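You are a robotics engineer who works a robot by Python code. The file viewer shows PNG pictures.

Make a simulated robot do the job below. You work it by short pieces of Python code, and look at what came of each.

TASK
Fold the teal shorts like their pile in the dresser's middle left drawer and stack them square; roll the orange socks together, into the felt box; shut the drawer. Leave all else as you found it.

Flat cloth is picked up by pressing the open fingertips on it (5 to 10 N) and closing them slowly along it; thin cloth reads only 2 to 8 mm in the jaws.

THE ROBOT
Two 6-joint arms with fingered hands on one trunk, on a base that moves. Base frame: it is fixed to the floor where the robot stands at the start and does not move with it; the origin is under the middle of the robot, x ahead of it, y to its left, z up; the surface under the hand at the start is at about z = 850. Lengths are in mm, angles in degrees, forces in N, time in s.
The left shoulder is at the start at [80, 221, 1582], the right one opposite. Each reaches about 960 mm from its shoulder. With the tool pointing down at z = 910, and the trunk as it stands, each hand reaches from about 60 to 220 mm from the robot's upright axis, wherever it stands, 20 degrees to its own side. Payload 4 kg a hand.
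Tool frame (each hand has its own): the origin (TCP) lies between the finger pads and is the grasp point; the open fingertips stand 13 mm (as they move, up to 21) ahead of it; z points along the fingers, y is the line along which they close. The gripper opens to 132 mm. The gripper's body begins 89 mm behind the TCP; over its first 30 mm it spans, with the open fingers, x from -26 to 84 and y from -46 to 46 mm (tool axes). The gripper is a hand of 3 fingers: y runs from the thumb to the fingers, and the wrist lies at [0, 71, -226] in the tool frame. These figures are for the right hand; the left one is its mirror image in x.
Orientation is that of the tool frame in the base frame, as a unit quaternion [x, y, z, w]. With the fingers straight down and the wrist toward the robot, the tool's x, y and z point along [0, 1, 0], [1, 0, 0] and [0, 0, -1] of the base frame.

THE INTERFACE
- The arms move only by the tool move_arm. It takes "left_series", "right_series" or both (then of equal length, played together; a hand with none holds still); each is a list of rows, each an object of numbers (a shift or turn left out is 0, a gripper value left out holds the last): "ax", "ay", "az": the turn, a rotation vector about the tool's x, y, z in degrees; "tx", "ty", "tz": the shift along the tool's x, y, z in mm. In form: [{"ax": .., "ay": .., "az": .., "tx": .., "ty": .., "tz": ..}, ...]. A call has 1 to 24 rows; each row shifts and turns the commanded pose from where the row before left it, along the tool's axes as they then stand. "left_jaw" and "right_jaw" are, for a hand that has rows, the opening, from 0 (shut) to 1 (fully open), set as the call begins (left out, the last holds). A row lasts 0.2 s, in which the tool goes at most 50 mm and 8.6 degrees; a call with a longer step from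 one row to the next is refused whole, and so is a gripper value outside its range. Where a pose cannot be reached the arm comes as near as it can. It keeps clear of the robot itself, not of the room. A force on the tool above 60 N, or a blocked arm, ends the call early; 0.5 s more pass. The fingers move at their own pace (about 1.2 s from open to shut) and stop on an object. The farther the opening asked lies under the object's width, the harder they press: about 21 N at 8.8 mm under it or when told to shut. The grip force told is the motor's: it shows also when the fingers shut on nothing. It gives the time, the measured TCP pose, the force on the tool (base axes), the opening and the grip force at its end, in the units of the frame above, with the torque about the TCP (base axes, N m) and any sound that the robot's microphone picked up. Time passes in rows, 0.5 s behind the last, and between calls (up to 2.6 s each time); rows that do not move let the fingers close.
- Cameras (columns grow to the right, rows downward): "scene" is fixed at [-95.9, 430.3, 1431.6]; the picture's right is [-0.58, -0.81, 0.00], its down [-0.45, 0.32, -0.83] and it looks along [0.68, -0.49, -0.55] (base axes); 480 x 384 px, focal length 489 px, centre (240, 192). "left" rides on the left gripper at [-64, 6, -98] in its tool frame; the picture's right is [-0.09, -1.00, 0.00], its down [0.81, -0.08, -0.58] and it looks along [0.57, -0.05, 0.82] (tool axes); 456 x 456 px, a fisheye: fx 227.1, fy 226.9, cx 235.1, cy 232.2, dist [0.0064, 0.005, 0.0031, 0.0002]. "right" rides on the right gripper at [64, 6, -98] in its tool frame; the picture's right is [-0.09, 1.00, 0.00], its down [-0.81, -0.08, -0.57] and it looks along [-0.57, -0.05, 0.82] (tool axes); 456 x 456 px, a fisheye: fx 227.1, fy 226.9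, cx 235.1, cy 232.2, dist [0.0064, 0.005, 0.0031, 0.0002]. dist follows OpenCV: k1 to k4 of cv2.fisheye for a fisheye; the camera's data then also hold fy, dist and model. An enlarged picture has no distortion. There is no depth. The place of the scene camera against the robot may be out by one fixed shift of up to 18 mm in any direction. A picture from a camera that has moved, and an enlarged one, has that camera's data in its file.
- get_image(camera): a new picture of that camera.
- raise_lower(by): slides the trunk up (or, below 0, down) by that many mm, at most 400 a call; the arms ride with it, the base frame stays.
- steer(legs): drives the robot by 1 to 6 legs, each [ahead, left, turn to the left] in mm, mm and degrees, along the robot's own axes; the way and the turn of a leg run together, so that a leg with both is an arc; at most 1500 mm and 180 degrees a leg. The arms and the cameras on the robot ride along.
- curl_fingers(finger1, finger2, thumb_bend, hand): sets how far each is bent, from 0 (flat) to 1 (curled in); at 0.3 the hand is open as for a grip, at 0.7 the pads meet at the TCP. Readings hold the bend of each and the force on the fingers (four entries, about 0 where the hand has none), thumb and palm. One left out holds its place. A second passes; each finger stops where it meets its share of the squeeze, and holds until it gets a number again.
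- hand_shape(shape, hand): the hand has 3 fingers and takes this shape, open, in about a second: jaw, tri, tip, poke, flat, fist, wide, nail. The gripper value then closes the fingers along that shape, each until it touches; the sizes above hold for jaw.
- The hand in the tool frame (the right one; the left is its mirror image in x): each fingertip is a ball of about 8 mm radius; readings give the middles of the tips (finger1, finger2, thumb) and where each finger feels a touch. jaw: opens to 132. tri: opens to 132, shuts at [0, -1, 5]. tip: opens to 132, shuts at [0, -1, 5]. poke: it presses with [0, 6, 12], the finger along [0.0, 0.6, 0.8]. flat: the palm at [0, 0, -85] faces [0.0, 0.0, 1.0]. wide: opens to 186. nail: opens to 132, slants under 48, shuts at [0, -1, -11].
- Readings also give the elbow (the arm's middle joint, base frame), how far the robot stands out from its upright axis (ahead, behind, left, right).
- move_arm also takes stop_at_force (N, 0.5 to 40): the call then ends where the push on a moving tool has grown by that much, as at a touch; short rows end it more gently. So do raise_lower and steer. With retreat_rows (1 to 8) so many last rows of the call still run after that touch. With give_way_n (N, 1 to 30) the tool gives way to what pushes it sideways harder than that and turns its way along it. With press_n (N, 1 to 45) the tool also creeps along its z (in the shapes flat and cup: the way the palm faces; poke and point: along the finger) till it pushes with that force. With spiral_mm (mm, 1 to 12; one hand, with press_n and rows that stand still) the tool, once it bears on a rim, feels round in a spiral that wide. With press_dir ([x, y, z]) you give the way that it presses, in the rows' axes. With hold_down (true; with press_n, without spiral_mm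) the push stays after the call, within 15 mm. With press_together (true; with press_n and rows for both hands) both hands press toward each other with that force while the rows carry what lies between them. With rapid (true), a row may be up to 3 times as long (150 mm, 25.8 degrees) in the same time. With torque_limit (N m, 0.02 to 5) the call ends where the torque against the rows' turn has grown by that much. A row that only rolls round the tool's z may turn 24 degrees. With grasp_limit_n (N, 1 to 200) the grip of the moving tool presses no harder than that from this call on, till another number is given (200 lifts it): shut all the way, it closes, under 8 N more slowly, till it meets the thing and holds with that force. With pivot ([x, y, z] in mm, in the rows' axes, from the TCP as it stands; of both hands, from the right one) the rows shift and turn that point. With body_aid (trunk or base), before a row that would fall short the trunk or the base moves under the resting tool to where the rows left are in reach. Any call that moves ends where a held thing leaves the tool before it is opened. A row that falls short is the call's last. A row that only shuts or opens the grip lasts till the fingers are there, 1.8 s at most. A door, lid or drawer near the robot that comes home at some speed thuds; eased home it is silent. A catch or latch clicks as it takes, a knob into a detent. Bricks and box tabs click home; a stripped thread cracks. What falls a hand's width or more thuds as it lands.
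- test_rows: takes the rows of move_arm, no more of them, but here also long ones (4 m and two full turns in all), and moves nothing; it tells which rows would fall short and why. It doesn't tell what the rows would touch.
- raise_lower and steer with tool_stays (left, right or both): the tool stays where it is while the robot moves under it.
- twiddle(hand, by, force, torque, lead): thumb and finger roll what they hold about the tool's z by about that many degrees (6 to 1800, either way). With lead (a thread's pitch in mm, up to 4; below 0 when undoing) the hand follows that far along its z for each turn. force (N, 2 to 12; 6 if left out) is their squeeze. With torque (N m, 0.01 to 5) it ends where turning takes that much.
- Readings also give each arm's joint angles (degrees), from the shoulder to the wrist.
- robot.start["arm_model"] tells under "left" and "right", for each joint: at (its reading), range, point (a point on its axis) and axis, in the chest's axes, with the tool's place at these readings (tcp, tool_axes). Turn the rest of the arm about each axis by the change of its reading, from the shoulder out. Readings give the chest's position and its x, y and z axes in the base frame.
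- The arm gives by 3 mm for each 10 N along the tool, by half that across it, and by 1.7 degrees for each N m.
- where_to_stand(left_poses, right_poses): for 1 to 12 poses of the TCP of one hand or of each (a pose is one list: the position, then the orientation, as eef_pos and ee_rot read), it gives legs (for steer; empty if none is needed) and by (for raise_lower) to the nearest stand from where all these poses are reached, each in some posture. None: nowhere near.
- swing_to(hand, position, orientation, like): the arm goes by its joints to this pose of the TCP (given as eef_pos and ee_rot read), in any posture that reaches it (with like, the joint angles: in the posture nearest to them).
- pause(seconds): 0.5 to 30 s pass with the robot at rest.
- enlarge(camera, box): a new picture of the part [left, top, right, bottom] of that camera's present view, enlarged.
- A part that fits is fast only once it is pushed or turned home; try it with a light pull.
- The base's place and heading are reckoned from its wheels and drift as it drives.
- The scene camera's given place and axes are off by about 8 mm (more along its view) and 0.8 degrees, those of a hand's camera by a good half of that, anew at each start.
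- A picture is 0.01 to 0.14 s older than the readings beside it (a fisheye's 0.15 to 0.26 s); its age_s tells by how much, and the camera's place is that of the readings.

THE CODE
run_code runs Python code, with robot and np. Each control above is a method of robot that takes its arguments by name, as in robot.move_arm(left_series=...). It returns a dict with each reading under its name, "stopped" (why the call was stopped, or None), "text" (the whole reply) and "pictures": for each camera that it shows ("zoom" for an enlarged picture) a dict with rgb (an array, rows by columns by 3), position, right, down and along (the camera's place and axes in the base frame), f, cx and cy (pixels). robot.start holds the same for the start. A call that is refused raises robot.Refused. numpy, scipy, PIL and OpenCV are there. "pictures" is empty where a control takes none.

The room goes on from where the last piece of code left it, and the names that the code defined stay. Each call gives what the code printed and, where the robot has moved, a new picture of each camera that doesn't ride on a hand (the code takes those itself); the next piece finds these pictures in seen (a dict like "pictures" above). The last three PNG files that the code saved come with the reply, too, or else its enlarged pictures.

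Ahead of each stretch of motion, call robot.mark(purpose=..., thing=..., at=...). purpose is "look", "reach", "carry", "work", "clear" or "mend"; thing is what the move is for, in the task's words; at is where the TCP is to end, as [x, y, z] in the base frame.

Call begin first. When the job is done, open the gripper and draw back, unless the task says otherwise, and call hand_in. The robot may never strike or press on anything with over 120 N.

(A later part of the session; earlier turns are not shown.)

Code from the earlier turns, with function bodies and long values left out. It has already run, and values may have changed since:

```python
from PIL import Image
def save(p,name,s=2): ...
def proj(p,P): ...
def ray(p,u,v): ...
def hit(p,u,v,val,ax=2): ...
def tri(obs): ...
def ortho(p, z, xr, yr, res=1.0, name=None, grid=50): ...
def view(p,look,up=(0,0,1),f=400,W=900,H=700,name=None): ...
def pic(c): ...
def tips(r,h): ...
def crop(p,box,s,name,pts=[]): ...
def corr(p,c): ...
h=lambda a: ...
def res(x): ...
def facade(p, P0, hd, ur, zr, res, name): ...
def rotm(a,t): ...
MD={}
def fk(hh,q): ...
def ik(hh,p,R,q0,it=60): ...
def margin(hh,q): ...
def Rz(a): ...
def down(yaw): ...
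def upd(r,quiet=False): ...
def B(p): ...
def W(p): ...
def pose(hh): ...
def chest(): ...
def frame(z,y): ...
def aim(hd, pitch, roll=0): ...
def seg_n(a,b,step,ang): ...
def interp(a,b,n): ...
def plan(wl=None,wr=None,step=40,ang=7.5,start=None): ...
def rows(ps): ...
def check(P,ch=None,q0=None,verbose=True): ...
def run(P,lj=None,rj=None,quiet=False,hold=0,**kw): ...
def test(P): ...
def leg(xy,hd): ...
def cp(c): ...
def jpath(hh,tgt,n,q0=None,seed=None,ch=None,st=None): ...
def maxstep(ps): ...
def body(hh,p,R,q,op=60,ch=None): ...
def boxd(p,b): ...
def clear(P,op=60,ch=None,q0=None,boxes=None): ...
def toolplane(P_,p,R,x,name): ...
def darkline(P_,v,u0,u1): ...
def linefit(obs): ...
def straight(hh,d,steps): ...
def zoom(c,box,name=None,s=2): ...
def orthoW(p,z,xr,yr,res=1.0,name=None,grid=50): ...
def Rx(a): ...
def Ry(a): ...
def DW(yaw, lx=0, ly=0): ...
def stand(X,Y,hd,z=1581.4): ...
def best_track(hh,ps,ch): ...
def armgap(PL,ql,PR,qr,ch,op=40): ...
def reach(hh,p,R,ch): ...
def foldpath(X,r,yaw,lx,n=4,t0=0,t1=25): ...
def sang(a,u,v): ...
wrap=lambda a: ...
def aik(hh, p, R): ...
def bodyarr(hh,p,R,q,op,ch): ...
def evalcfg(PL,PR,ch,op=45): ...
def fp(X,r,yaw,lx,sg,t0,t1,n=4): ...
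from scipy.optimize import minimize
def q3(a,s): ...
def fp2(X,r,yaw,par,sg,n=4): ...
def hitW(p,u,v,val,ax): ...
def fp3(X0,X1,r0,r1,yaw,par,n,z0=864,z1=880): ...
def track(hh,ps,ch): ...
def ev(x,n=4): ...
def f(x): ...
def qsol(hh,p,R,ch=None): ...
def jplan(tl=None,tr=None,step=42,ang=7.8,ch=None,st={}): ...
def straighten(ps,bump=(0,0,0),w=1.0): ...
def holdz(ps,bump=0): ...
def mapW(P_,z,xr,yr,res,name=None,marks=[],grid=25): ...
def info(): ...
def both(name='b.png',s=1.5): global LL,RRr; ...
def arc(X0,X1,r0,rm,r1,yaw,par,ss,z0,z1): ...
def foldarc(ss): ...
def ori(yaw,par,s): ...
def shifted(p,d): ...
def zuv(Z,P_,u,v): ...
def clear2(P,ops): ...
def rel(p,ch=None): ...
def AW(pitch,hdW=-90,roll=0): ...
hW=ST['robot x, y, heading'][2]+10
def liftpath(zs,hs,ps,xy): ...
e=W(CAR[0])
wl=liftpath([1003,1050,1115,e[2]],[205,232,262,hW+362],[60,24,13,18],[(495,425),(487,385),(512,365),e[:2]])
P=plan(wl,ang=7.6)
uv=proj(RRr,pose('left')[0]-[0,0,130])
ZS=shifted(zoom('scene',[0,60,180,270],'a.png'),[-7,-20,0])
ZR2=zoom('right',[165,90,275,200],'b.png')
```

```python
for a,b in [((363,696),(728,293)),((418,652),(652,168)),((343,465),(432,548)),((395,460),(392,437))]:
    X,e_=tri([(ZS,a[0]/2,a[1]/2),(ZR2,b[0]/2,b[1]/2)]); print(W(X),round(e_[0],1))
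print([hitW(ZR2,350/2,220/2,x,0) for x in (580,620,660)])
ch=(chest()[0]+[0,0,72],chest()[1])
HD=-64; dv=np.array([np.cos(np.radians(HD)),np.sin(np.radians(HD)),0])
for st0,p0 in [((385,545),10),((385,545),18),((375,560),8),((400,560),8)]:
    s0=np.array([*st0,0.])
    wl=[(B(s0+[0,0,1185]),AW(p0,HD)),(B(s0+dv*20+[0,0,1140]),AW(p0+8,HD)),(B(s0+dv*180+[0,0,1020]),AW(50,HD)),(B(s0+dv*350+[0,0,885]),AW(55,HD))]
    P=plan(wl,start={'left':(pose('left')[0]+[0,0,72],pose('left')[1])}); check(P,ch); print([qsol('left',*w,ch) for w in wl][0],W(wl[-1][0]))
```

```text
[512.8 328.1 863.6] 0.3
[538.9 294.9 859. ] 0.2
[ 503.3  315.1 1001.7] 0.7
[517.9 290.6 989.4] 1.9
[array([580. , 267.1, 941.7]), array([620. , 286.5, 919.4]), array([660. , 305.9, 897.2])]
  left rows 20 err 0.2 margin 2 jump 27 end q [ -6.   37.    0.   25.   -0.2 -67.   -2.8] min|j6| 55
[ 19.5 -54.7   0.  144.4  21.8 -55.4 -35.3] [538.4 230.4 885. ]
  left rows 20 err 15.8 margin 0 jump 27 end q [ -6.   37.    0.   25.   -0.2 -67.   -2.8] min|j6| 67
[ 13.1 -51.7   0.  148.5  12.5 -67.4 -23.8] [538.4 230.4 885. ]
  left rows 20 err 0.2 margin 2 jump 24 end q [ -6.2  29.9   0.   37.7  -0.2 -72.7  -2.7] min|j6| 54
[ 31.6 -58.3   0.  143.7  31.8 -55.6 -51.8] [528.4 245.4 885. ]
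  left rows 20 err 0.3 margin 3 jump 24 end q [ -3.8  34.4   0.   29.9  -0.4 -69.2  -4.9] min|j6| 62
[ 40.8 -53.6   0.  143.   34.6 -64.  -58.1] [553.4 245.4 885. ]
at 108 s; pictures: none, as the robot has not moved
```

```python
def pairposes(cen,HD,pitch,z,sl,sr,gap=148):
    # cen: middle between the grips (work frame); hands splayed outward about their closing axes
    lf=np.array([-np.sin(np.radians(HD)),np.cos(np.radians(HD)),0]); R=AW(pitch,HD); c0=np.array([cen[0],cen[1],z])
    return (B(c0+lf*gap/2),R@Ry(-sl)),(B(c0-lf*gap/2),R@Ry(sr))
a,b=pairposes((450,380),-90,90,866,8,18); print(W(a[0]+a[1]@MD['left']['w']),W(b[0]+b[1]@MD['right']['w']))
def mg(hh,pr,ch):
    s,sh=aik(hh,ch[1].T@(pr[0]-ch[0]),ch[1].T@pr[1]); q=min(s,key=lambda q:q[5]); return margin(hh,q)-sh,q
for HD in [-60,-70,-80,-90]:
  for sl,sr in [(8,18),(18,8),(13,13)]:
    a,b=pairposes((460,390),HD,90,866,sl,sr)
    def f(x):
        x=np.clip(x,[-200,400,-90,1400],[40,850,0,1581]); ch=stand(*x); return -min(mg('left',a,ch)[0],mg('right',b,ch)[0])
    x0=np.array([20,680,-55,1520.]); o=minimize(f,x0,method='Nelder-Mead',options=dict(maxfev=300,initial_simplex=np.vstack([x0,x0+np.diag([-40,-60,-10,-40])])))
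    x=np.clip(o.x,[-200,400,-90,1400],[40,850,0,1581]); ch=stand(*x); print(HD,sl,sr,x,round(-o.fun,1),mg('left',a,ch)[1],mg('right',b,ch)[1])
```

```text
[ 555.4  309.3 1089.4] [ 306.3  309.3 1080.6]
-60 8 18 [ -73.6  575.   -40.9 1553.4] 16.3 [  6.9  40.9   0.   18.4 -10.8 -98.7 -26.8] [-30.5  36.9   0.   24.4  40.5 -82.   29.6]
-60 18 8 [ -24.4  616.9  -43.7 1557.1] 14.2 [   7.4   40.4    0.    16.6   -2.4 -100.4  -29.8] [-30.3  35.3   0.   28.4  32.8 -89.6  35.8]
-60 13 13 [ -54.   612.8  -43.8 1546.4] 14.3 [   7.8   42.     0.    16.7   -6.1 -100.3  -27.6] [-30.1  41.    0.   18.9  36.  -84.5  30.1]
-70 8 18 [  -7.2  646.7  -49.3 1581. ] 18.2 [  4.5  37.    0.   20.2 -10.2 -96.8 -25.6] [-29.9  28.9   0.   33.5  40.8 -82.2  31. ]
-70 18 8 [  40.   658.4  -44.5 1563.6] 14.8 [ -1.9  39.5   0.   17.1  -2.3 -99.9 -29.7] [-25.1  17.8   0.   56.2  34.6 -96.1  44.6]
-70 13 13 [ -21.9  585.7  -44.8 1581. ] 17.9 [  7.   36.8   0.   19.9 -11.4 -97.1 -34.2] [-34.3  26.5   0.   38.7  40.5 -81.4  42.6]
-80 8 18 [ -15.   400.1  -15.4 1581. ] 22.9 [-13.6  34.6   0.   24.9 -25.6 -92.1 -47.3] [-37.3  -1.    0.   75.9  43.7 -57.3  76.7]
-80 18 8 [ -11.1  608.   -54.2 1581. ] 17.7 [ 15.1  36.3   0.   19.7 -14.1 -97.3 -43.9] [-42.1  37.3   0.   19.7  41.7 -73.2  46.6]
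-80 13 13 [ -76.6  460.5  -42.1 1581. ] 21.8 [ 16.   34.7   0.   23.8 -24.7 -93.2 -52.3] [-48.4  34.8   0.   23.9  48.9 -60.1  55.6]
-90 8 18 [ -69.   563.4  -51.9 1580.9] 23.1 [ 14.4  34.1   0.   25.7 -26.4 -91.9 -48.6] [-47.   33.6   0.   25.1  51.4 -57.8  50.2]
-90 18 8 [   9.2  649.6  -61.3 1581. ] 18.3 [ 16.1  36.    0.   20.3 -16.7 -96.7 -47.3] [-44.3  37.    0.   20.3  43.4 -70.4  50.2]
-90 13 13 [ -11.2  641.9  -58.7 1581. ] 19.8 [ 13.6  35.8   0.   21.8 -19.4 -95.1 -44.8] [-43.1  32.4   0.   28.3  45.5 -69.1  49.5]
at 108 s; pictures: none, as the robot has not moved
```

```python
for dz in [40,72]:
  ch=(chest()[0]+[0,0,dz],chest()[1])
  for HD,cen in [(-90,(450,405)),(-80,(455,410)),(-80,(440,430)),(-75,(450,420))]:
    a,b=pairposes(cen,HD,90,866,8,18); print(dz,HD,cen,'grip margins',round(mg('left',a,ch)[0]),round(mg('right',b,ch)[0]))
ch=(chest()[0]+[0,0,72],chest()[1])
for HD,st0,p0 in [(-90,(480,580),10),(-80,(450,590),10),(-80,(450,590),0),(-85,(465,590),10)]:
    dv=np.array([np.cos(np.radians(HD)),np.sin(np.radians(HD)),0]); s0=np.array([*st0,0.])
    wl=[(B(s0+[0,0,1175]),AW(p0,HD)),(B(s0+dv*20+[0,0,1135]),AW(p0+6,HD)),(B(s0+dv*180+[0,0,1010]),AW(45,HD)),(B(s0+dv*340+[0,0,885]),AW(60,HD))]
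    P=plan(wl,start={'left':(pose('left')[0]+[0,0,72],pose('left')[1])}); check(P,ch); print(np.array([qsol('left',*w,ch) for w in wl]),W(wl[-1][0]))
```

```text
40 -90 (450, 405) grip margins 9 33
40 -80 (455, 410) grip margins 6 27
40 -80 (440, 430) grip margins 2 27
40 -75 (450, 420) grip margins 2 24
72 -90 (450, 405) grip margins 5 38
72 -80 (455, 410) grip margins 17 33
72 -80 (440, 430) grip margins 10 32
72 -75 (450, 420) grip margins 11 31
  left rows 20 err 0.1 margin 8 jump 20 end q [ -8.7  31.6   0.   35.9  -4.4 -76.5 -24.8] min|j6| 77
[[  60.6  -21.6    0.   128.8   41.9 -106.7  -82.7]
 [  52.7  -22.2    0.   126.1   34.6 -100.2  -80.1]
 [   7.3   -5.1    0.   104.     3.4  -95.2  -41.8]
 [  -8.7   31.6    0.    35.8   -4.4  -76.5  -24.8]] [480. 240. 885.]
  left rows 21 err 0.1 margin 9 jump 20 end q [ -6.1  30.5   0.   37.8  -3.2 -77.8 -17.9] min|j6| 78
[[ 65.  -32.9   0.  135.6  40.7 -99.7 -81.7]
 [ 54.2 -32.6   0.  132.3  33.3 -92.1 -75.6]
 [  6.3  -8.2   0.  107.    2.7 -94.6 -30.9]
 [ -6.1  30.5   0.   37.8  -3.2 -77.8 -17.9]] [509.  255.2 885. ]
  left rows 21 err 0.2 margin 11 jump 20 end q [ -6.1  30.5   0.   37.8  -3.2 -77.8 -17.9] min|j6| 78
[[ 70.3 -33.1   0.  129.4  50.4 -98.  -88.5]
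 [ 60.7 -33.1   0.  126.5  43.8 -89.5 -84.4]
 [  6.3  -8.2   0.  107.    2.7 -94.6 -30.9]
 [ -6.1  30.5   0.   37.8  -3.2 -77.8 -17.9]] [509.  255.2 885. ]
  left rows 21 err 0.1 margin 10 jump 19 end q [ -7.2  29.9   0.   38.7  -3.9 -78.  -21.6] min|j6| 78
[[  64.1  -27.     0.   132.4   41.4 -104.3  -82.9]
 [  54.9  -27.4    0.   129.4   34.1  -97.2  -78.9]
 [   7.4   -7.2    0.   106.     3.1  -94.9  -36.9]
 [  -7.2   29.9    0.    38.7   -3.9  -78.   -21.6]] [494.6 251.3 885. ]
at 108 s; pictures: none, as the robot has not moved
```

```python
robot.mark(purpose='mend',thing='teal shorts: lay them flat, turned like the pile, for a two-handed grip',at=[float(v) for v in B([523,254,885])])
r=upd(robot.raise_lower(by=72))
HD=-77; dv=np.array([np.cos(np.radians(HD)),np.sin(np.radians(HD)),0]); s0=np.array([447,590,0.])
wl=[(B([520,490,1205]),AW(10,-66),24),(B(s0+[0,0,1180]),AW(8,HD),18),(B(s0+dv*22+[0,0,1148]),AW(13,HD),13),(B(s0+dv*170+[0,0,1025]),AW(42,HD),18)]
P=plan(wl); check(P); clear(P,10); print(robot.test_rows(left_series=rows(P['left'])[:24])['text'][:300])
```

```text
t 109.5 stopped None base [142.9, 689.7, -65.2] chest [144.3, 689.0, 1580.3]
  left W [ 564.1  363.3 1233.4] F [0.7, 0.2, -1.6] open 9.2 grip 21.1 q [4.2, -3.2, 0.0, 128.6, 1.4, -93.4, -1.8]
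  right W [ 221.3  156.1 1228. ] F [0.2, 0.1, 3.8] open 105.6 grip 0.0 q [18.9, 11.0, 0.0, 100.1, 88.3, -82.2, 135.4]
  left rows 28 err 0.0 margin 9 jump 8 end q [  8.3 -10.9   0.  111.    4.1 -93.3 -29.7] min|j6| 80
  left {'wall': (114, 0, 0), 'picture': (100, 0, 0), 'table': (153, 28, 2)}
  arms (193, 14, 13, 14)
left hand would fall short: row 7, 8, 9, 10, 11, 12, 13, 14 (row 7: the arm would meet the robot's body; short by 16.0 mm and 1.0 degrees; another posture of the arm reaches the last pose; with body_aid the robot looks for a place from which the rows are in reach)
left fingertips at the last pose, a
at 110 s; pictures: scene
```

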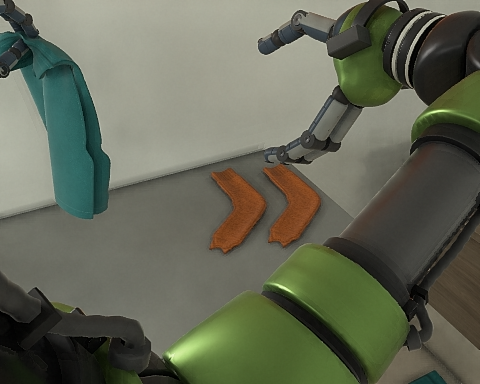

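```python
def laypath(s0,HD,hh0,p0):
    dv=np.array([np.cos(np.radians(HD)),np.sin(np.radians(HD)),0]); s0=np.array([*s0,0.])
    return [(B([545,480,1205]),AW(10,-70),26),(B(s0+[0,0,1178]),AW(p0,hh0),22),(B(s0+dv*22+[0,0,1148]),AW(p0+5,hh0),15),(B(s0+dv*170+[0,0,1025]),AW(40,HD),20)]
for s0,HD,hh0,p0 in [((470,580),-82,-88,8),((480,575),-84,-88,8),((490,580),-86,-90,8),((500,580),-88,-92,8)]:
    wl=laypath(s0,HD,hh0,p0); P=plan(wl); check(P); print(s0,qsol('left',*wl[1][:2]),robot.test_rows(left_series=rows(P['left'])[:24])['text'][:130])
```

```text
left rows 24 err 0.0 margin 10 jump 10 end q [ 10.1  -8.6   0.  108.1   6.  -91.6 -36.4] min|j6| 84
(470, 580) [  61.9  -24.6    0.   130.1   43.5 -104.7  -82.8] every row is in reach
left fingertips at the last pose, as now bent (base frame): [[546.0, 314.0, 1026.0], [570.0, 312.0, 1027.0],
  left rows 24 err 0.0 margin 11 jump 10 end q [ 10.5  -7.1   0.  106.7   6.4 -91.9 -38.8] min|j6| 84
(480, 575) [  60.3  -23.     0.   129.1   43.5 -104.1  -81.3] every row is in reach
left fingertips at the last pose, as now bent (base frame): [[549.0, 308.0, 1026.0], [573.0, 305.0, 1027.0],
  left rows 24 err 0.0 margin 8 jump 10 end q [ 12.1  -6.7   0.  106.3   6.9 -92.3 -42.3] min|j6| 84
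(490, 580) [  61.2  -20.     0.   127.    43.9 -106.6  -82.7] every row is in reach
left fingertips at the last pose, as now bent (base frame): [[554.0, 312.0, 1026.0], [577.0, 308.0, 1028.0],
  left rows 24 err 0.0 margin 7 jump 10 end q [ 13.1  -5.7   0.  105.3   7.2 -92.7 -45.2] min|j6| 84
(500, 580) [  60.7  -17.2    0.   124.9   44.2 -108.2  -83.3] every row is in reach
left fingertips at the last pose, as now bent (base frame): [[557.0, 311.0, 1026.0], [581.0, 307.0, 1028.0],
at 111 s; pictures: scene
```

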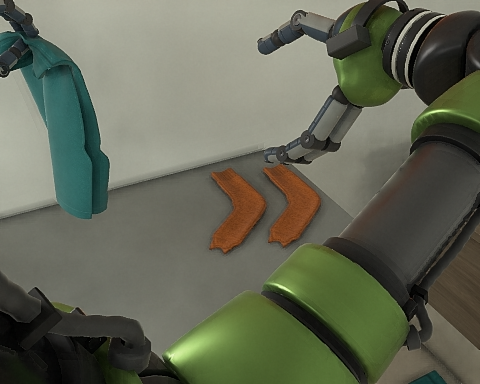

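```python
HD=-82; s0=np.array([470,580,0.]); dv=np.array([np.cos(np.radians(HD)),np.sin(np.radians(HD)),0])
P=plan(laypath((470,580),HD,-88,8)); r=run(P); info(); both('b.png'); save(cp('scene'),'c.png')
uv=proj(RRr,B([480,470,900])); ZR=zoom('right',[uv[0]-75,uv[1]-75,uv[0]+75,uv[1]+75],'a.png')
```

```text
t 115.8 stopped None base [142.9, 689.7, -65.2] chest [144.7, 688.2, 1580.2]
  left W [ 494.6  411.9 1025.1] F [1.8, 1.4, -1.4] open 9.0 grip 21.4 q [10.2, -9.4, 0.0, 109.2, 5.9, -91.4, -36.5]
  right W [ 221.8  155.9 1228. ] F [0.4, -0.1, 4.3] open 105.6 grip 0.0 q [18.8, 11.0, 0.0, 100.2, 88.2, -82.3, 135.4]
  dF L [-4.9 -3.6 -0.2] R [-0.2 -0.   0.3] fingers [0.0, 0.0, 0.0, 0.1, 0.1, 0.0] [0.1, 0.1, 0.0, 0.1, 0.0, 0.1]
at 116 s; pictures: scene, b.png, c.png, a.png
```

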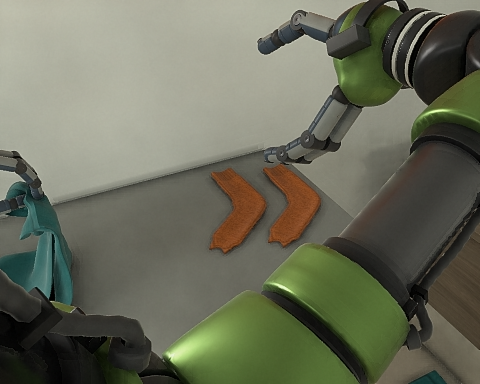

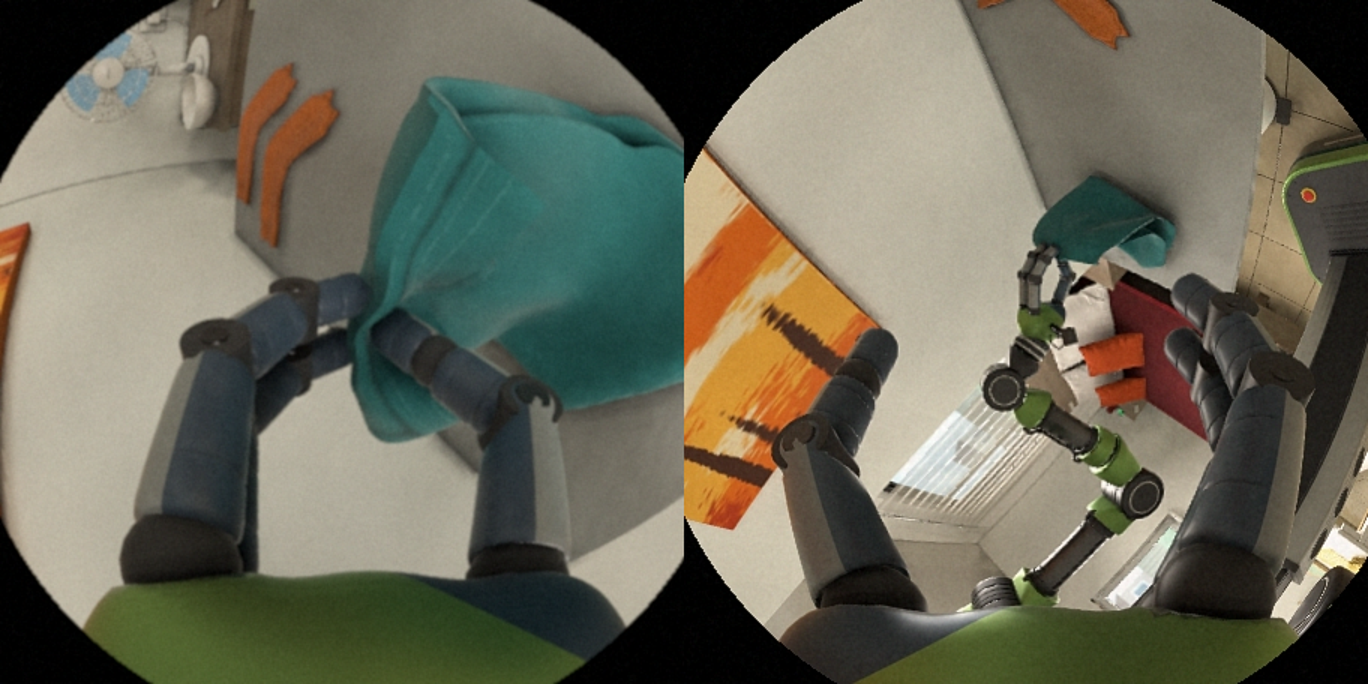

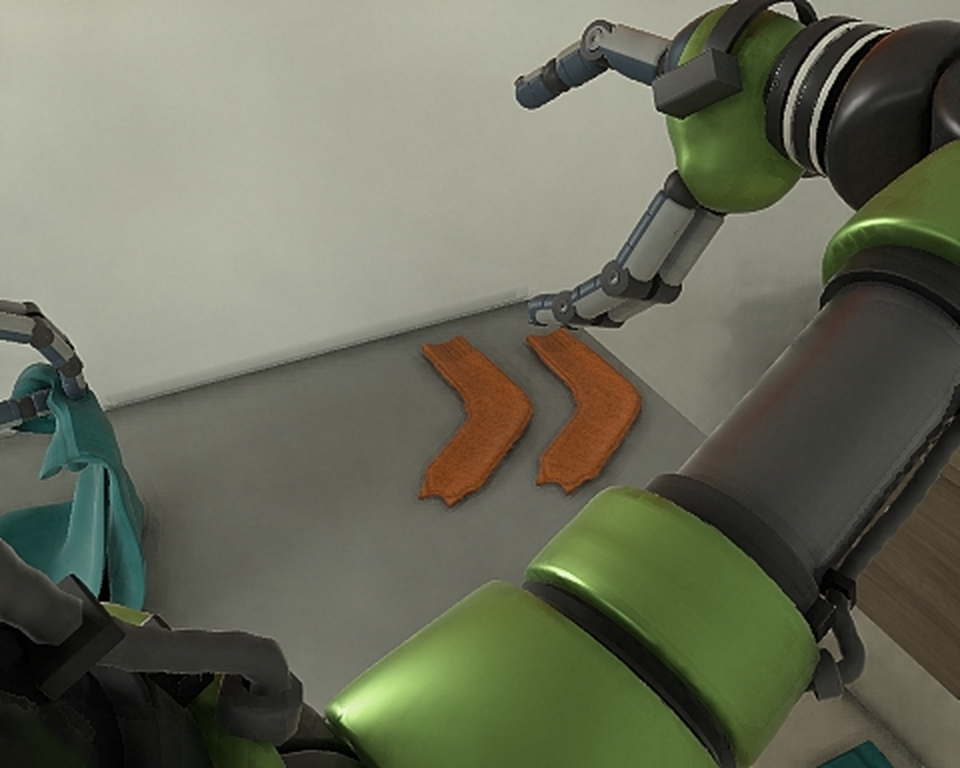

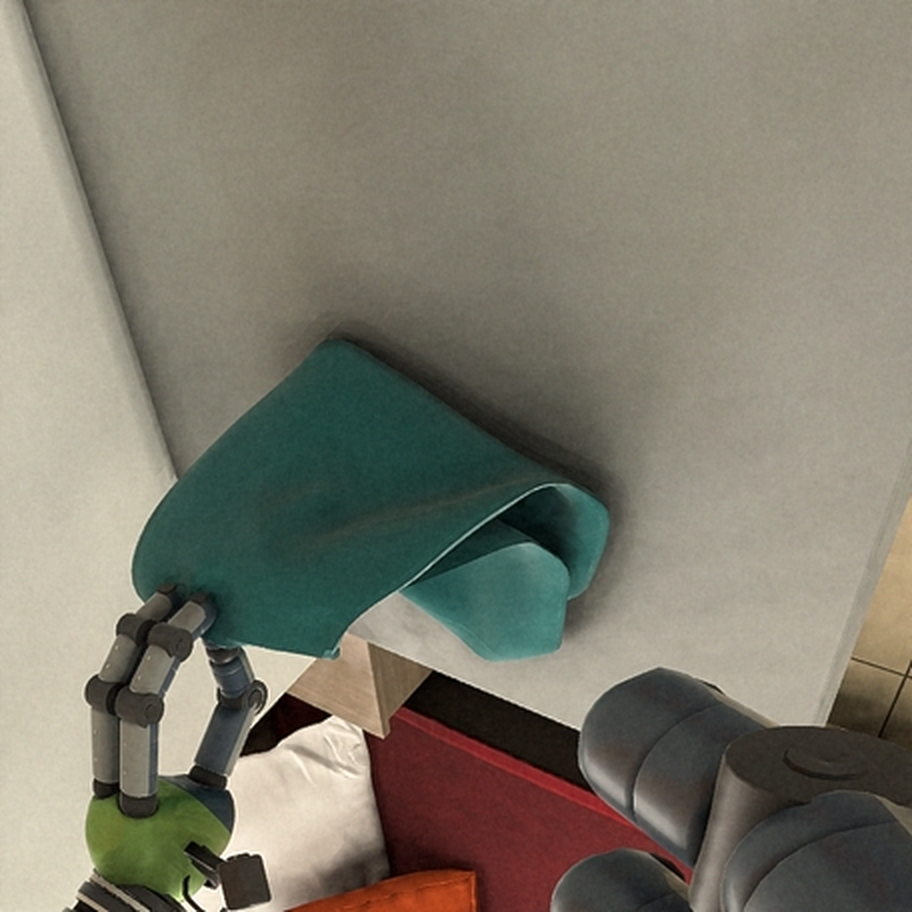

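```python
wl=[(B(s0+dv*265+[0,0,945]),AW(58,HD),18),(B(s0+dv*345+[0,0,888]),AW(72,HD),15)]
P=plan(wl); check(P); r=run(P); info(); both('b.png')
uv=proj(RRr,B([490,400,860])); ZR=zoom('right',[uv[0]-90,uv[1]-90,uv[0]+90,uv[1]+90],'c.png')
A=mapW(LL,862,(280,700),(130,640),0.8); Bm=mapW(RRr,862,(280,700),(130,640),0.8)
Image.fromarray(np.hstack([np.array(A),np.array(Bm)])).save('a.png')
```

```text
left rows 14 err 28.5 margin 0 jump 31 end q [ -7.6  51.4   0.    2.   -7.  -74.1 -16.1] min|j6| 67
t 119.2 stopped None base [142.9, 689.7, -65.2] chest [144.7, 686.7, 1580.7]
  left W [515.8 251.  896.1] F [3.7, 1.8, -0.8] open 9.0 grip 20.5 q [-7.0, 45.6, 0.0, 12.9, -6.6, -76.9, -17.3]
  right W [ 221.1  156.  1228.1] F [0.4, 0.1, 3.9] open 105.6 grip 0.0 q [18.9, 10.8, 0.0, 100.5, 88.3, -82.3, 135.5]
  dF L [-3.1 -2.9  0.4] R [-0.2  0.2 -0.1] fingers [0.0, 0.0, 0.0, 0.0, 0.0, 0.1] [0.0, 0.1, 0.0, 0.0, 0.0, 0.0]
at 119 s; pictures: scene, b.png, c.png, a.png
```

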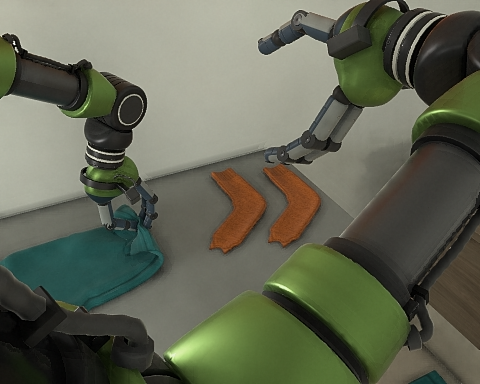

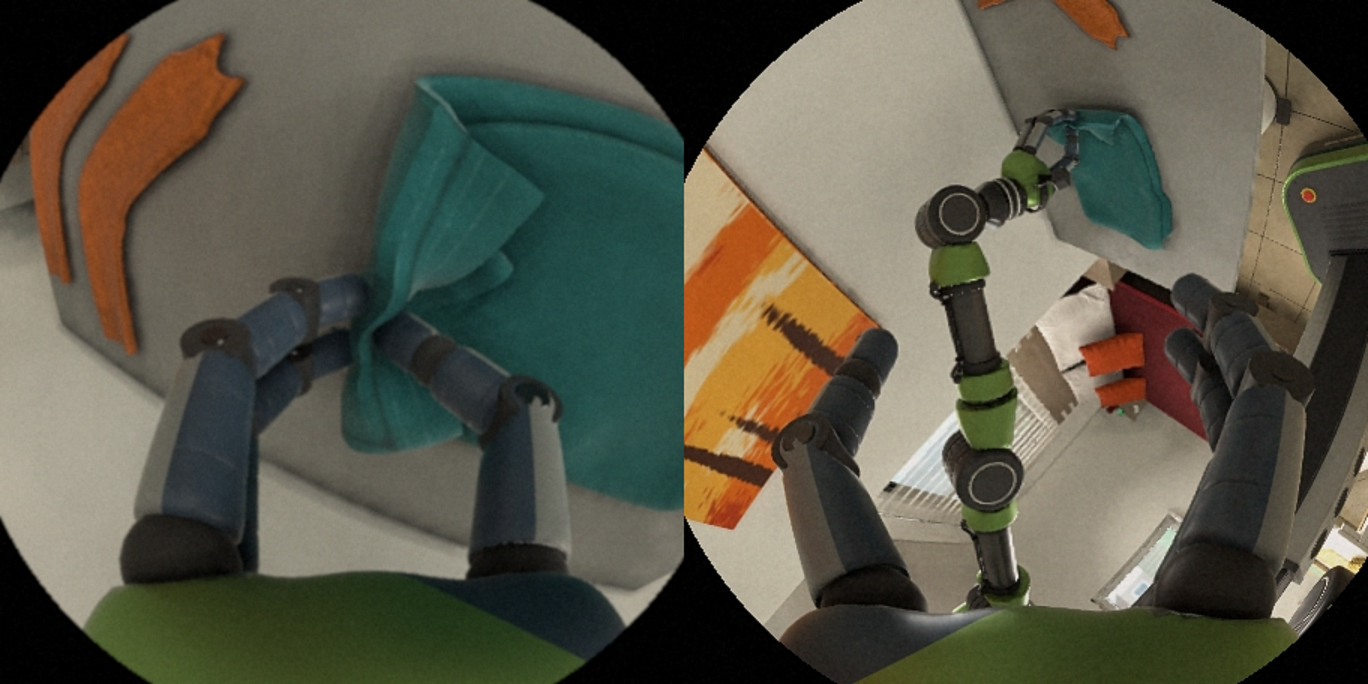

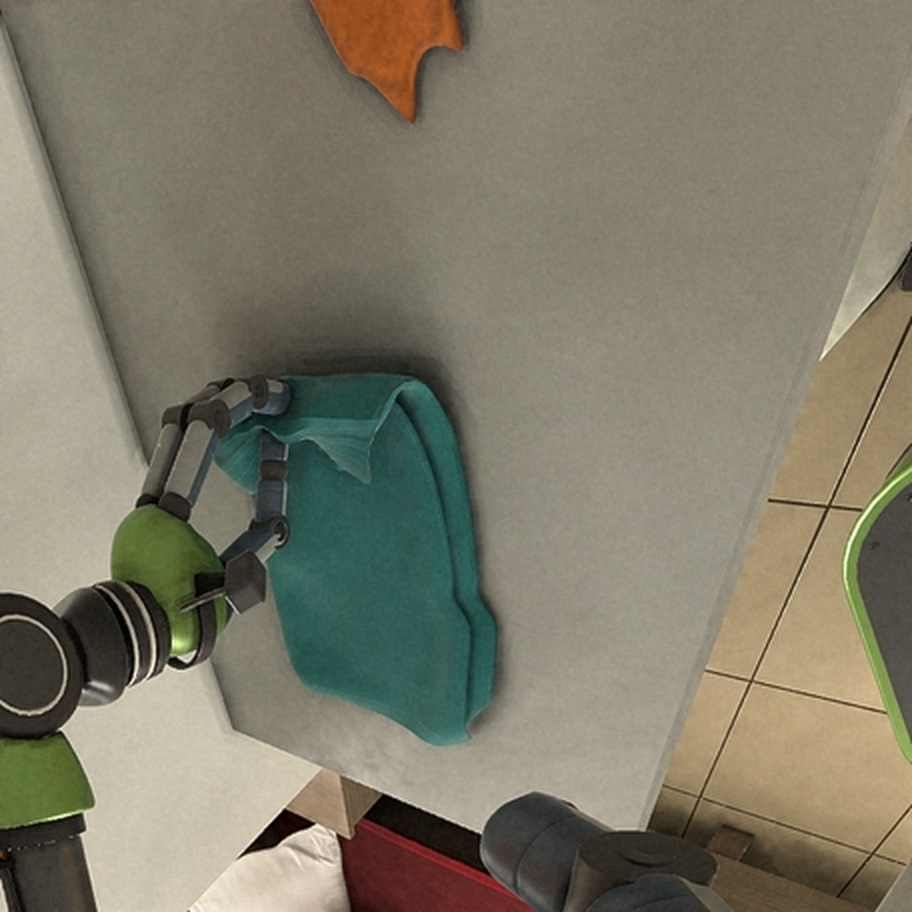

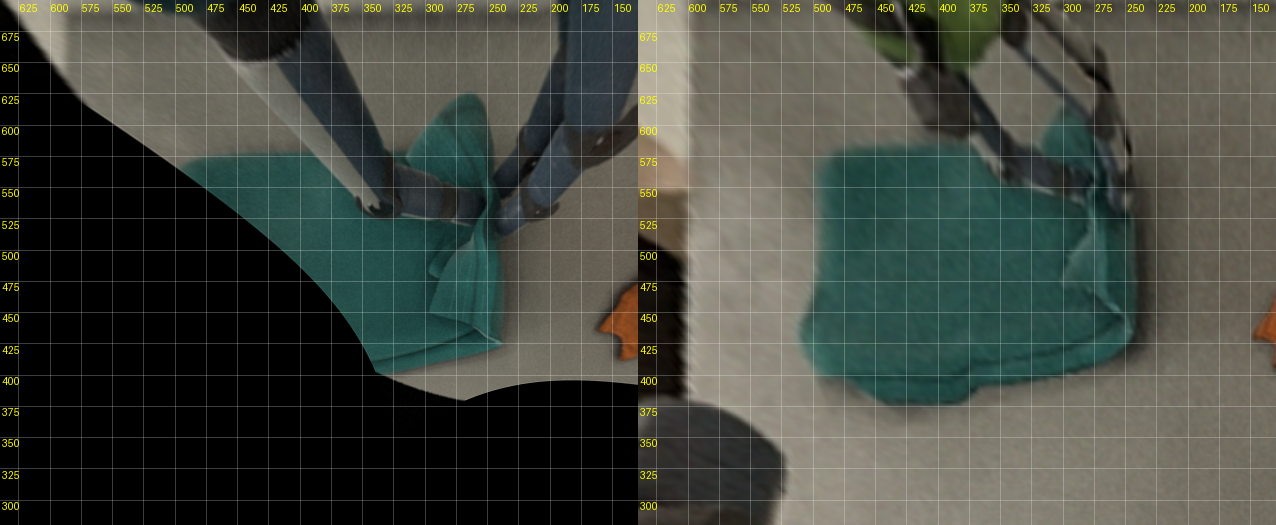

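```python
robot.mark(purpose='clear',thing='teal shorts',at=[float(v) for v in B([520,400,985])])
p,R=pose('left')
P=plan([(p+B([0,0,1]),R,0.5),(p+B([-1,4,30]),R,10),(B([515,330,965]),AW(68,-86),22),(B([510,420,975]),AW(66,-90),25)]); check(P)
r=run(P,lj=28/132); both('b.png')
A=mapW(LL,862,(320,660),(190,560),0.55); Bm=mapW(RRr,862,(320,660),(190,560),0.55)
Image.fromarray(np.hstack([np.array(A),np.array(Bm)])).save('a.png'); zoom('scene',[0,200,190,340],'c.png');
```

```text
left rows 13 err 14.8 margin 7 jump 12 end q [   4.7    4.8    0.    91.3  -10.6 -108.4  -41.9] min|j6| 77
t 123.0 stopped None base [142.9, 689.7, -65.2] chest [144.6, 688.8, 1580.9]
  left W [509.6 421.8 977.6] F [3.8, 1.6, -0.5] open 28.1 grip 0.1 q [4.6, 4.3, 0.0, 92.6, -10.8, -109.2, -42.2]
  right W [ 221.4  156.4 1228.2] F [0.3, 0.2, 4.4] open 105.6 grip 0.1 q [18.8, 10.9, 0.0, 100.2, 88.3, -82.3, 135.4]
at 123 s; pictures: scene, b.png, a.png, c.png
```

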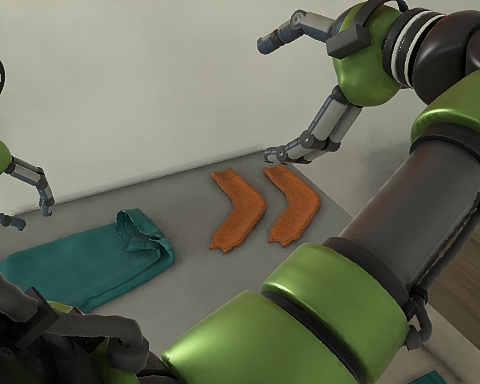

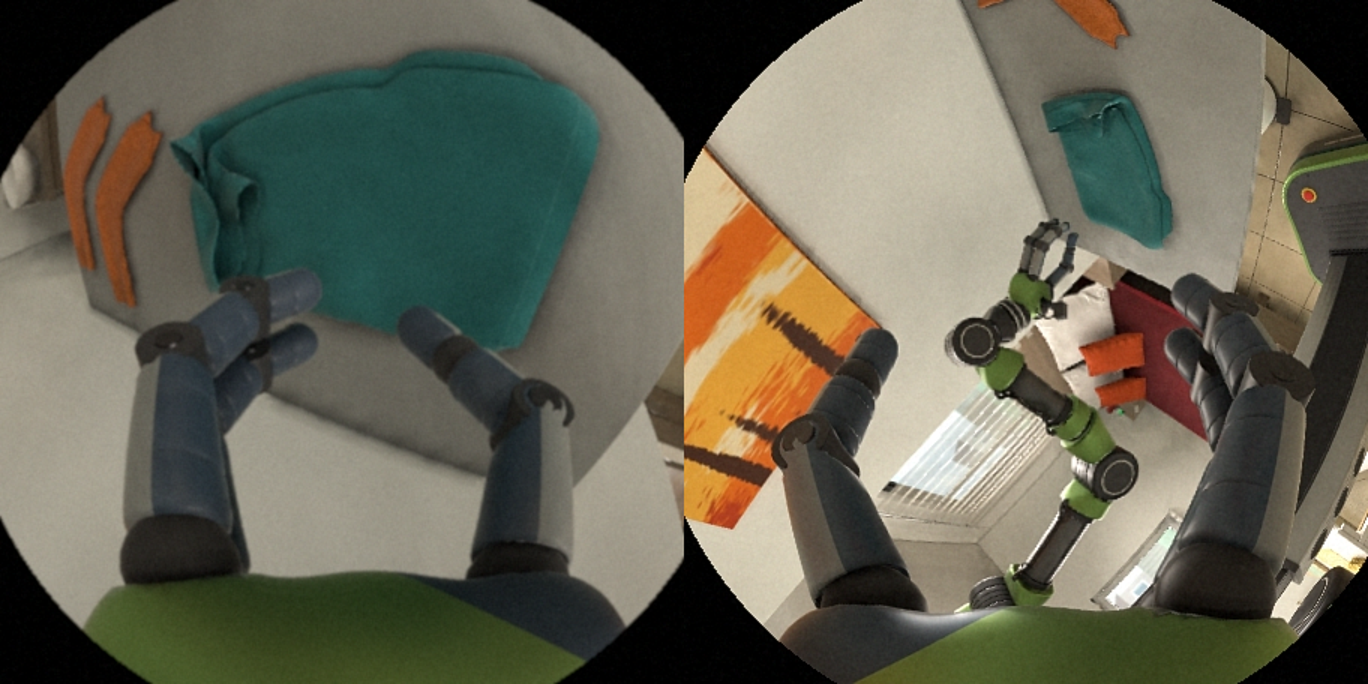

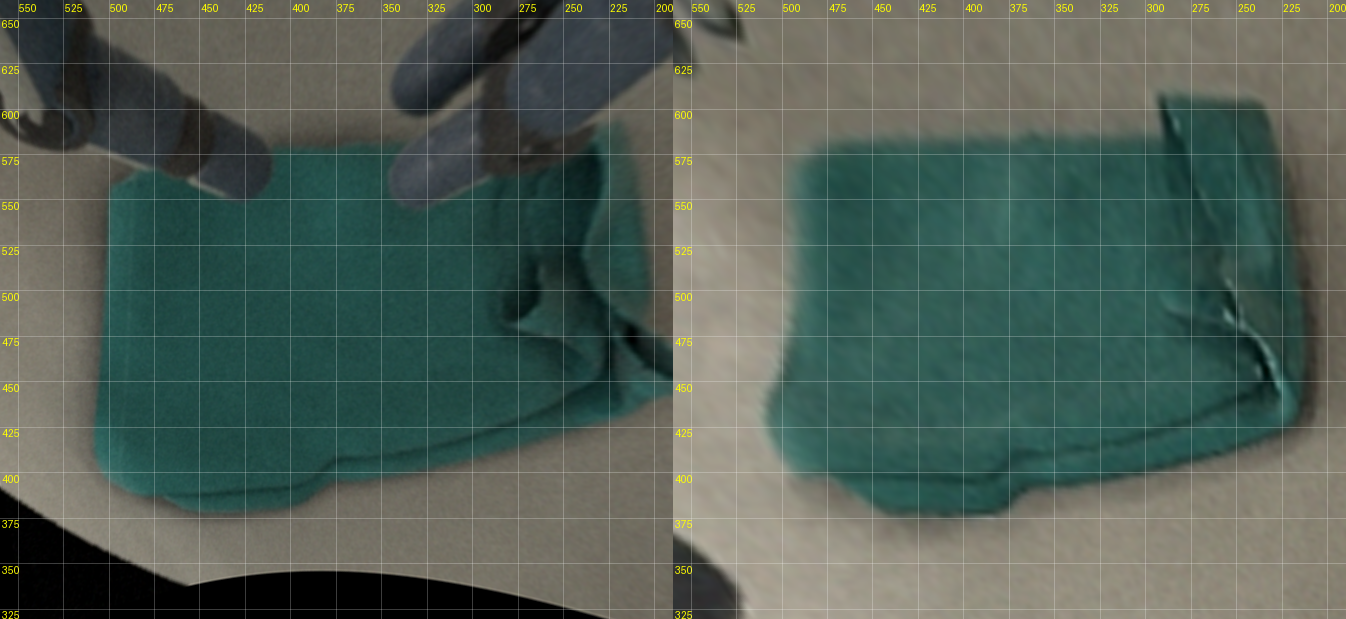

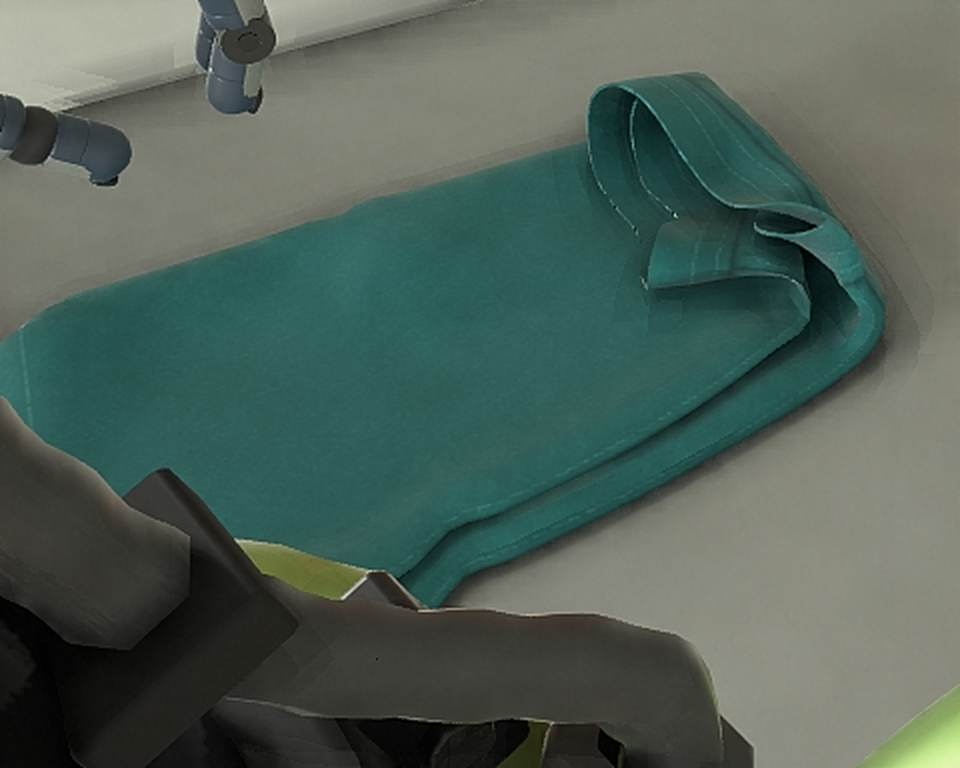

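```python
a,b=pairposes((490,378),-90,90,866,13,13,134)
sw=(B([540,185,876]),AW(50,-90))
def f(x):
    x=np.clip(x,[-200,400,-90,1581],[30,850,0,1581]); ch=stand(*x); return -min(mg('left',a,ch)[0],mg('right',b,ch)[0],mg('left',sw,ch)[0]) +0.01*abs(x[2]+62)
for x0 in [np.array([10,600,-55,1581.]),np.array([20,560,-45,1581.]),np.array([20,640,-65,1581.])]:
    o=minimize(f,x0,method='Nelder-Mead',options=dict(maxfev=300,initial_simplex=np.vstack([x0,x0+np.diag([-30,-40,-8,-10])])))
    x=np.clip(o.x,[-200,400,-90,1581],[30,850,0,1581]); ch=stand(*x); print(x,round(-o.fun,1),mg('left',a,ch),mg('right',b,ch),mg('left',sw,ch))
for x in [(20,620,-58,1580),(25,610,-60,1580),(25,600,-55,1580)]:
    ch=stand(*x); print(x,[round(v[0]) for v in (mg('left',a,ch),mg('right',b,ch),mg('left',sw,ch))], 'hover',[round(mg(k,(p+[0,0,40],R),ch)[0]) for k,(p,R) in [('left',a),('right',b)]])
```

```text
[ -11.8  574.4  -53.  1581. ] 20.8 (np.float64(20.847166566202986), array([ 12.7,  35.2,   0. ,  22.8, -22.3, -94.2, -48.8])) (np.float64(22.509925410639482), array([-45.4,  34.4,   0. ,  24.5,  48. , -62.9,  53.2])) (np.float64(42.31084602388364), array([  4.8,  24. ,   0. ,  44.3,   0. , -68.5, -41.8]))
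[ -35.9  497.4  -45.5 1581. ] 22.2 (np.float64(22.318761506696575), array([ 11.9,  34.5,   0. ,  24.3, -26.1, -92.5, -54.3])) (np.float64(28.467150927260974), array([-48.1,  31.2,   0. ,  30.5,  48.5, -58. ,  62.4])) (np.float64(45.18248779056975), array([  4.3,  21.7,   0. ,  47.9,   0. , -69.8, -48.8]))
[  30.   400.   -17.3 1581. ] 22.3 (np.float64(22.74609818157478), array([-15.3,  34.2,   0. ,  24.8, -26.6, -92.3, -55.2])) (np.float64(60.71097540319491), array([-40.8,   0.1,   0. ,  75.6,  40. , -54.3,  90.9])) (np.float64(44.95991240978255), array([-22.8,  21.4,   0. ,  48.5,   0.1, -70. , -49.9]))
(20, 620, -58, 1580) [15, 27, 44] hover [4, 38]
(25, 610, -60, 1580) [12, 27, 43] hover [3, 38]
(25, 600, -55, 1580) [14, 39, 45] hover [4, 37]
at 123 s; pictures: none, as the robot has not moved
```

```python
robot.mark(purpose='reach',thing='teal shorts',at=[float(v) for v in B([505,310,878])])
lg=leg(B([-5,586,0]),-65); print(lg)
r=upd(robot.steer(legs=[lg])); print(W(r['robot x, y, heading'][:2]+[0])); both('b.png')
A=mapW(LL,864,(320,660),(150,520),0.55); Bm=mapW(RRr,864,(320,660),(150,520),0.55)
Image.fromarray(np.hstack([np.array(A),np.array(Bm)])).save('a.png')
```

```text
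[81.95255190430278, -88.82831275985083, 0.20000000000000284]
t 125.2 stopped None base [96.9, 584.1, -64.7] chest [99.4, 581.2, 1580.9]
  left W [484.3 308.7 977.8] F [3.7, 1.2, -0.4] open 28.1 grip 0.1 q [4.5, 4.3, 0.0, 92.6, -10.8, -109.3, -42.1]
  right W [ 197.2   42.8 1229.1] F [0.6, 0.0, 3.9] open 105.6 grip 0.0 q [18.9, 10.9, 0.0, 100.2, 88.3, -82.3, 135.4]
[ -6.  592.1   0. ]
at 125 s; pictures: scene, b.png, a.png
```

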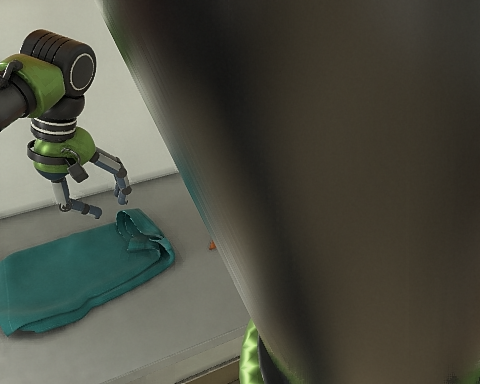

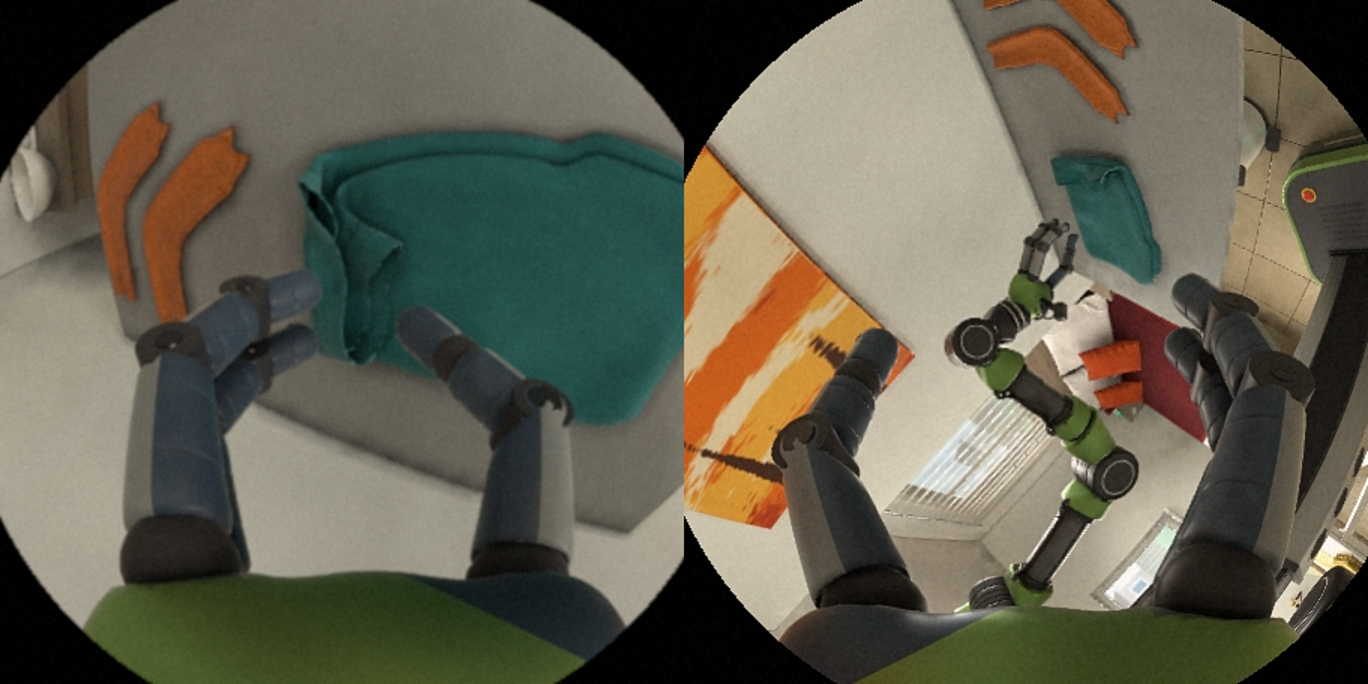

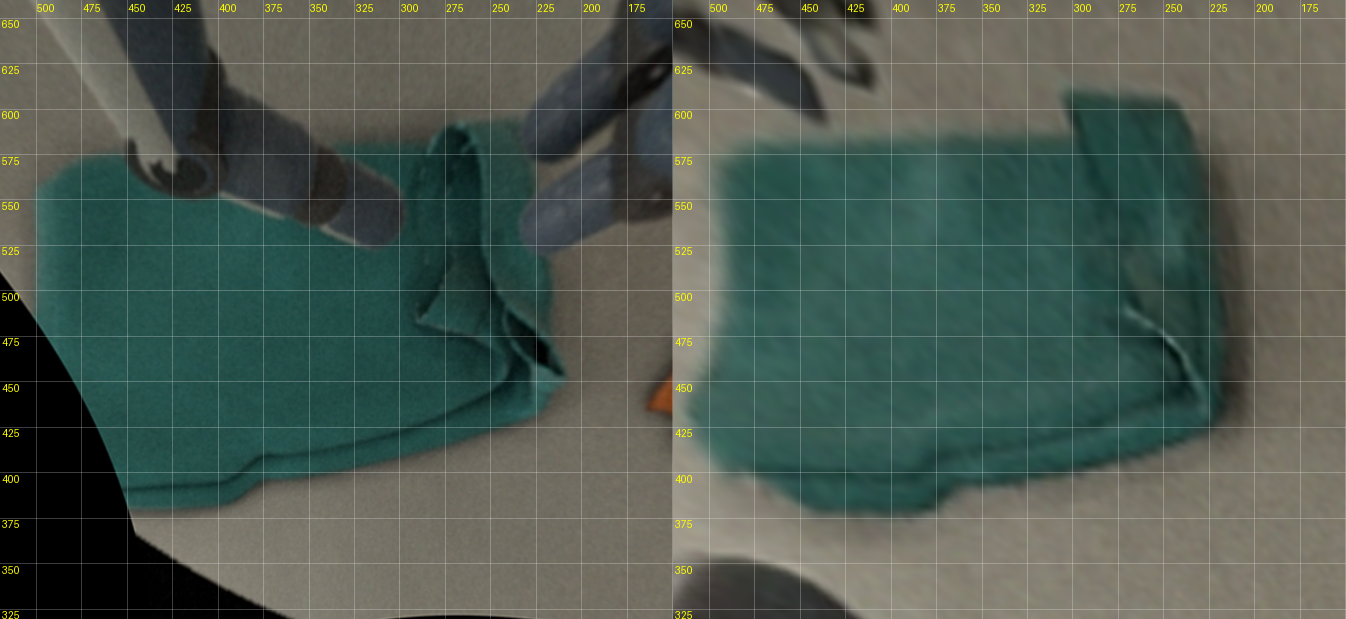

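```python
robot.mark(purpose='mend',thing='turned-up waistband of the teal shorts',at=[float(v) for v in B([520,170,878])])
Rs=AW(66,-90)
P=plan([(B([505,322,920]),Rs,25),(B([510,320,879]),Rs,14),(B([511,310,877]),Rs,10),(B([520,172,877]),Rs,13),(B([522,160,890]),Rs,12),(B([528,215,945]),Rs,25)]); res_=check(P); clear(P,4)
r=run(P,lj=0.03); both('b.png')
A=mapW(LL,864,(320,660),(120,490),0.55); Bm=mapW(RRr,864,(320,660),(120,490),0.55)
Image.fromarray(np.hstack([np.array(A),np.array(Bm)])).save('a.png'); zoom('scene',[0,200,190,350],'c.png');
```

```text
left rows 25 err 0.3 margin 9 jump 19 end q [  1.7  22.2   0.   62.4  -9.6 -97.6 -37. ] min|j6| 73
  left {'wall': (112, 25, 9), 'picture': (124, 25, 9), 'table': (10, 8, 2)}
  arms (285, 21, 10, 2)
t 131.2 stopped None base [96.9, 583.9, -64.7] chest [98.9, 578.1, 1580.9]
  left W [527.5 213.5 945.2] F [3.9, 1.6, -0.3] open 4.4 grip 0.0 q [1.6, 21.1, 0.0, 64.6, -9.7, -98.4, -37.0]
  right W [ 196.9   40.7 1228.3] F [0.6, 0.0, 3.6] open 105.6 grip 0.0 q [18.9, 10.9, 0.0, 100.3, 88.3, -82.3, 135.4]
at 131 s; pictures: scene, b.png, a.png, c.png
```

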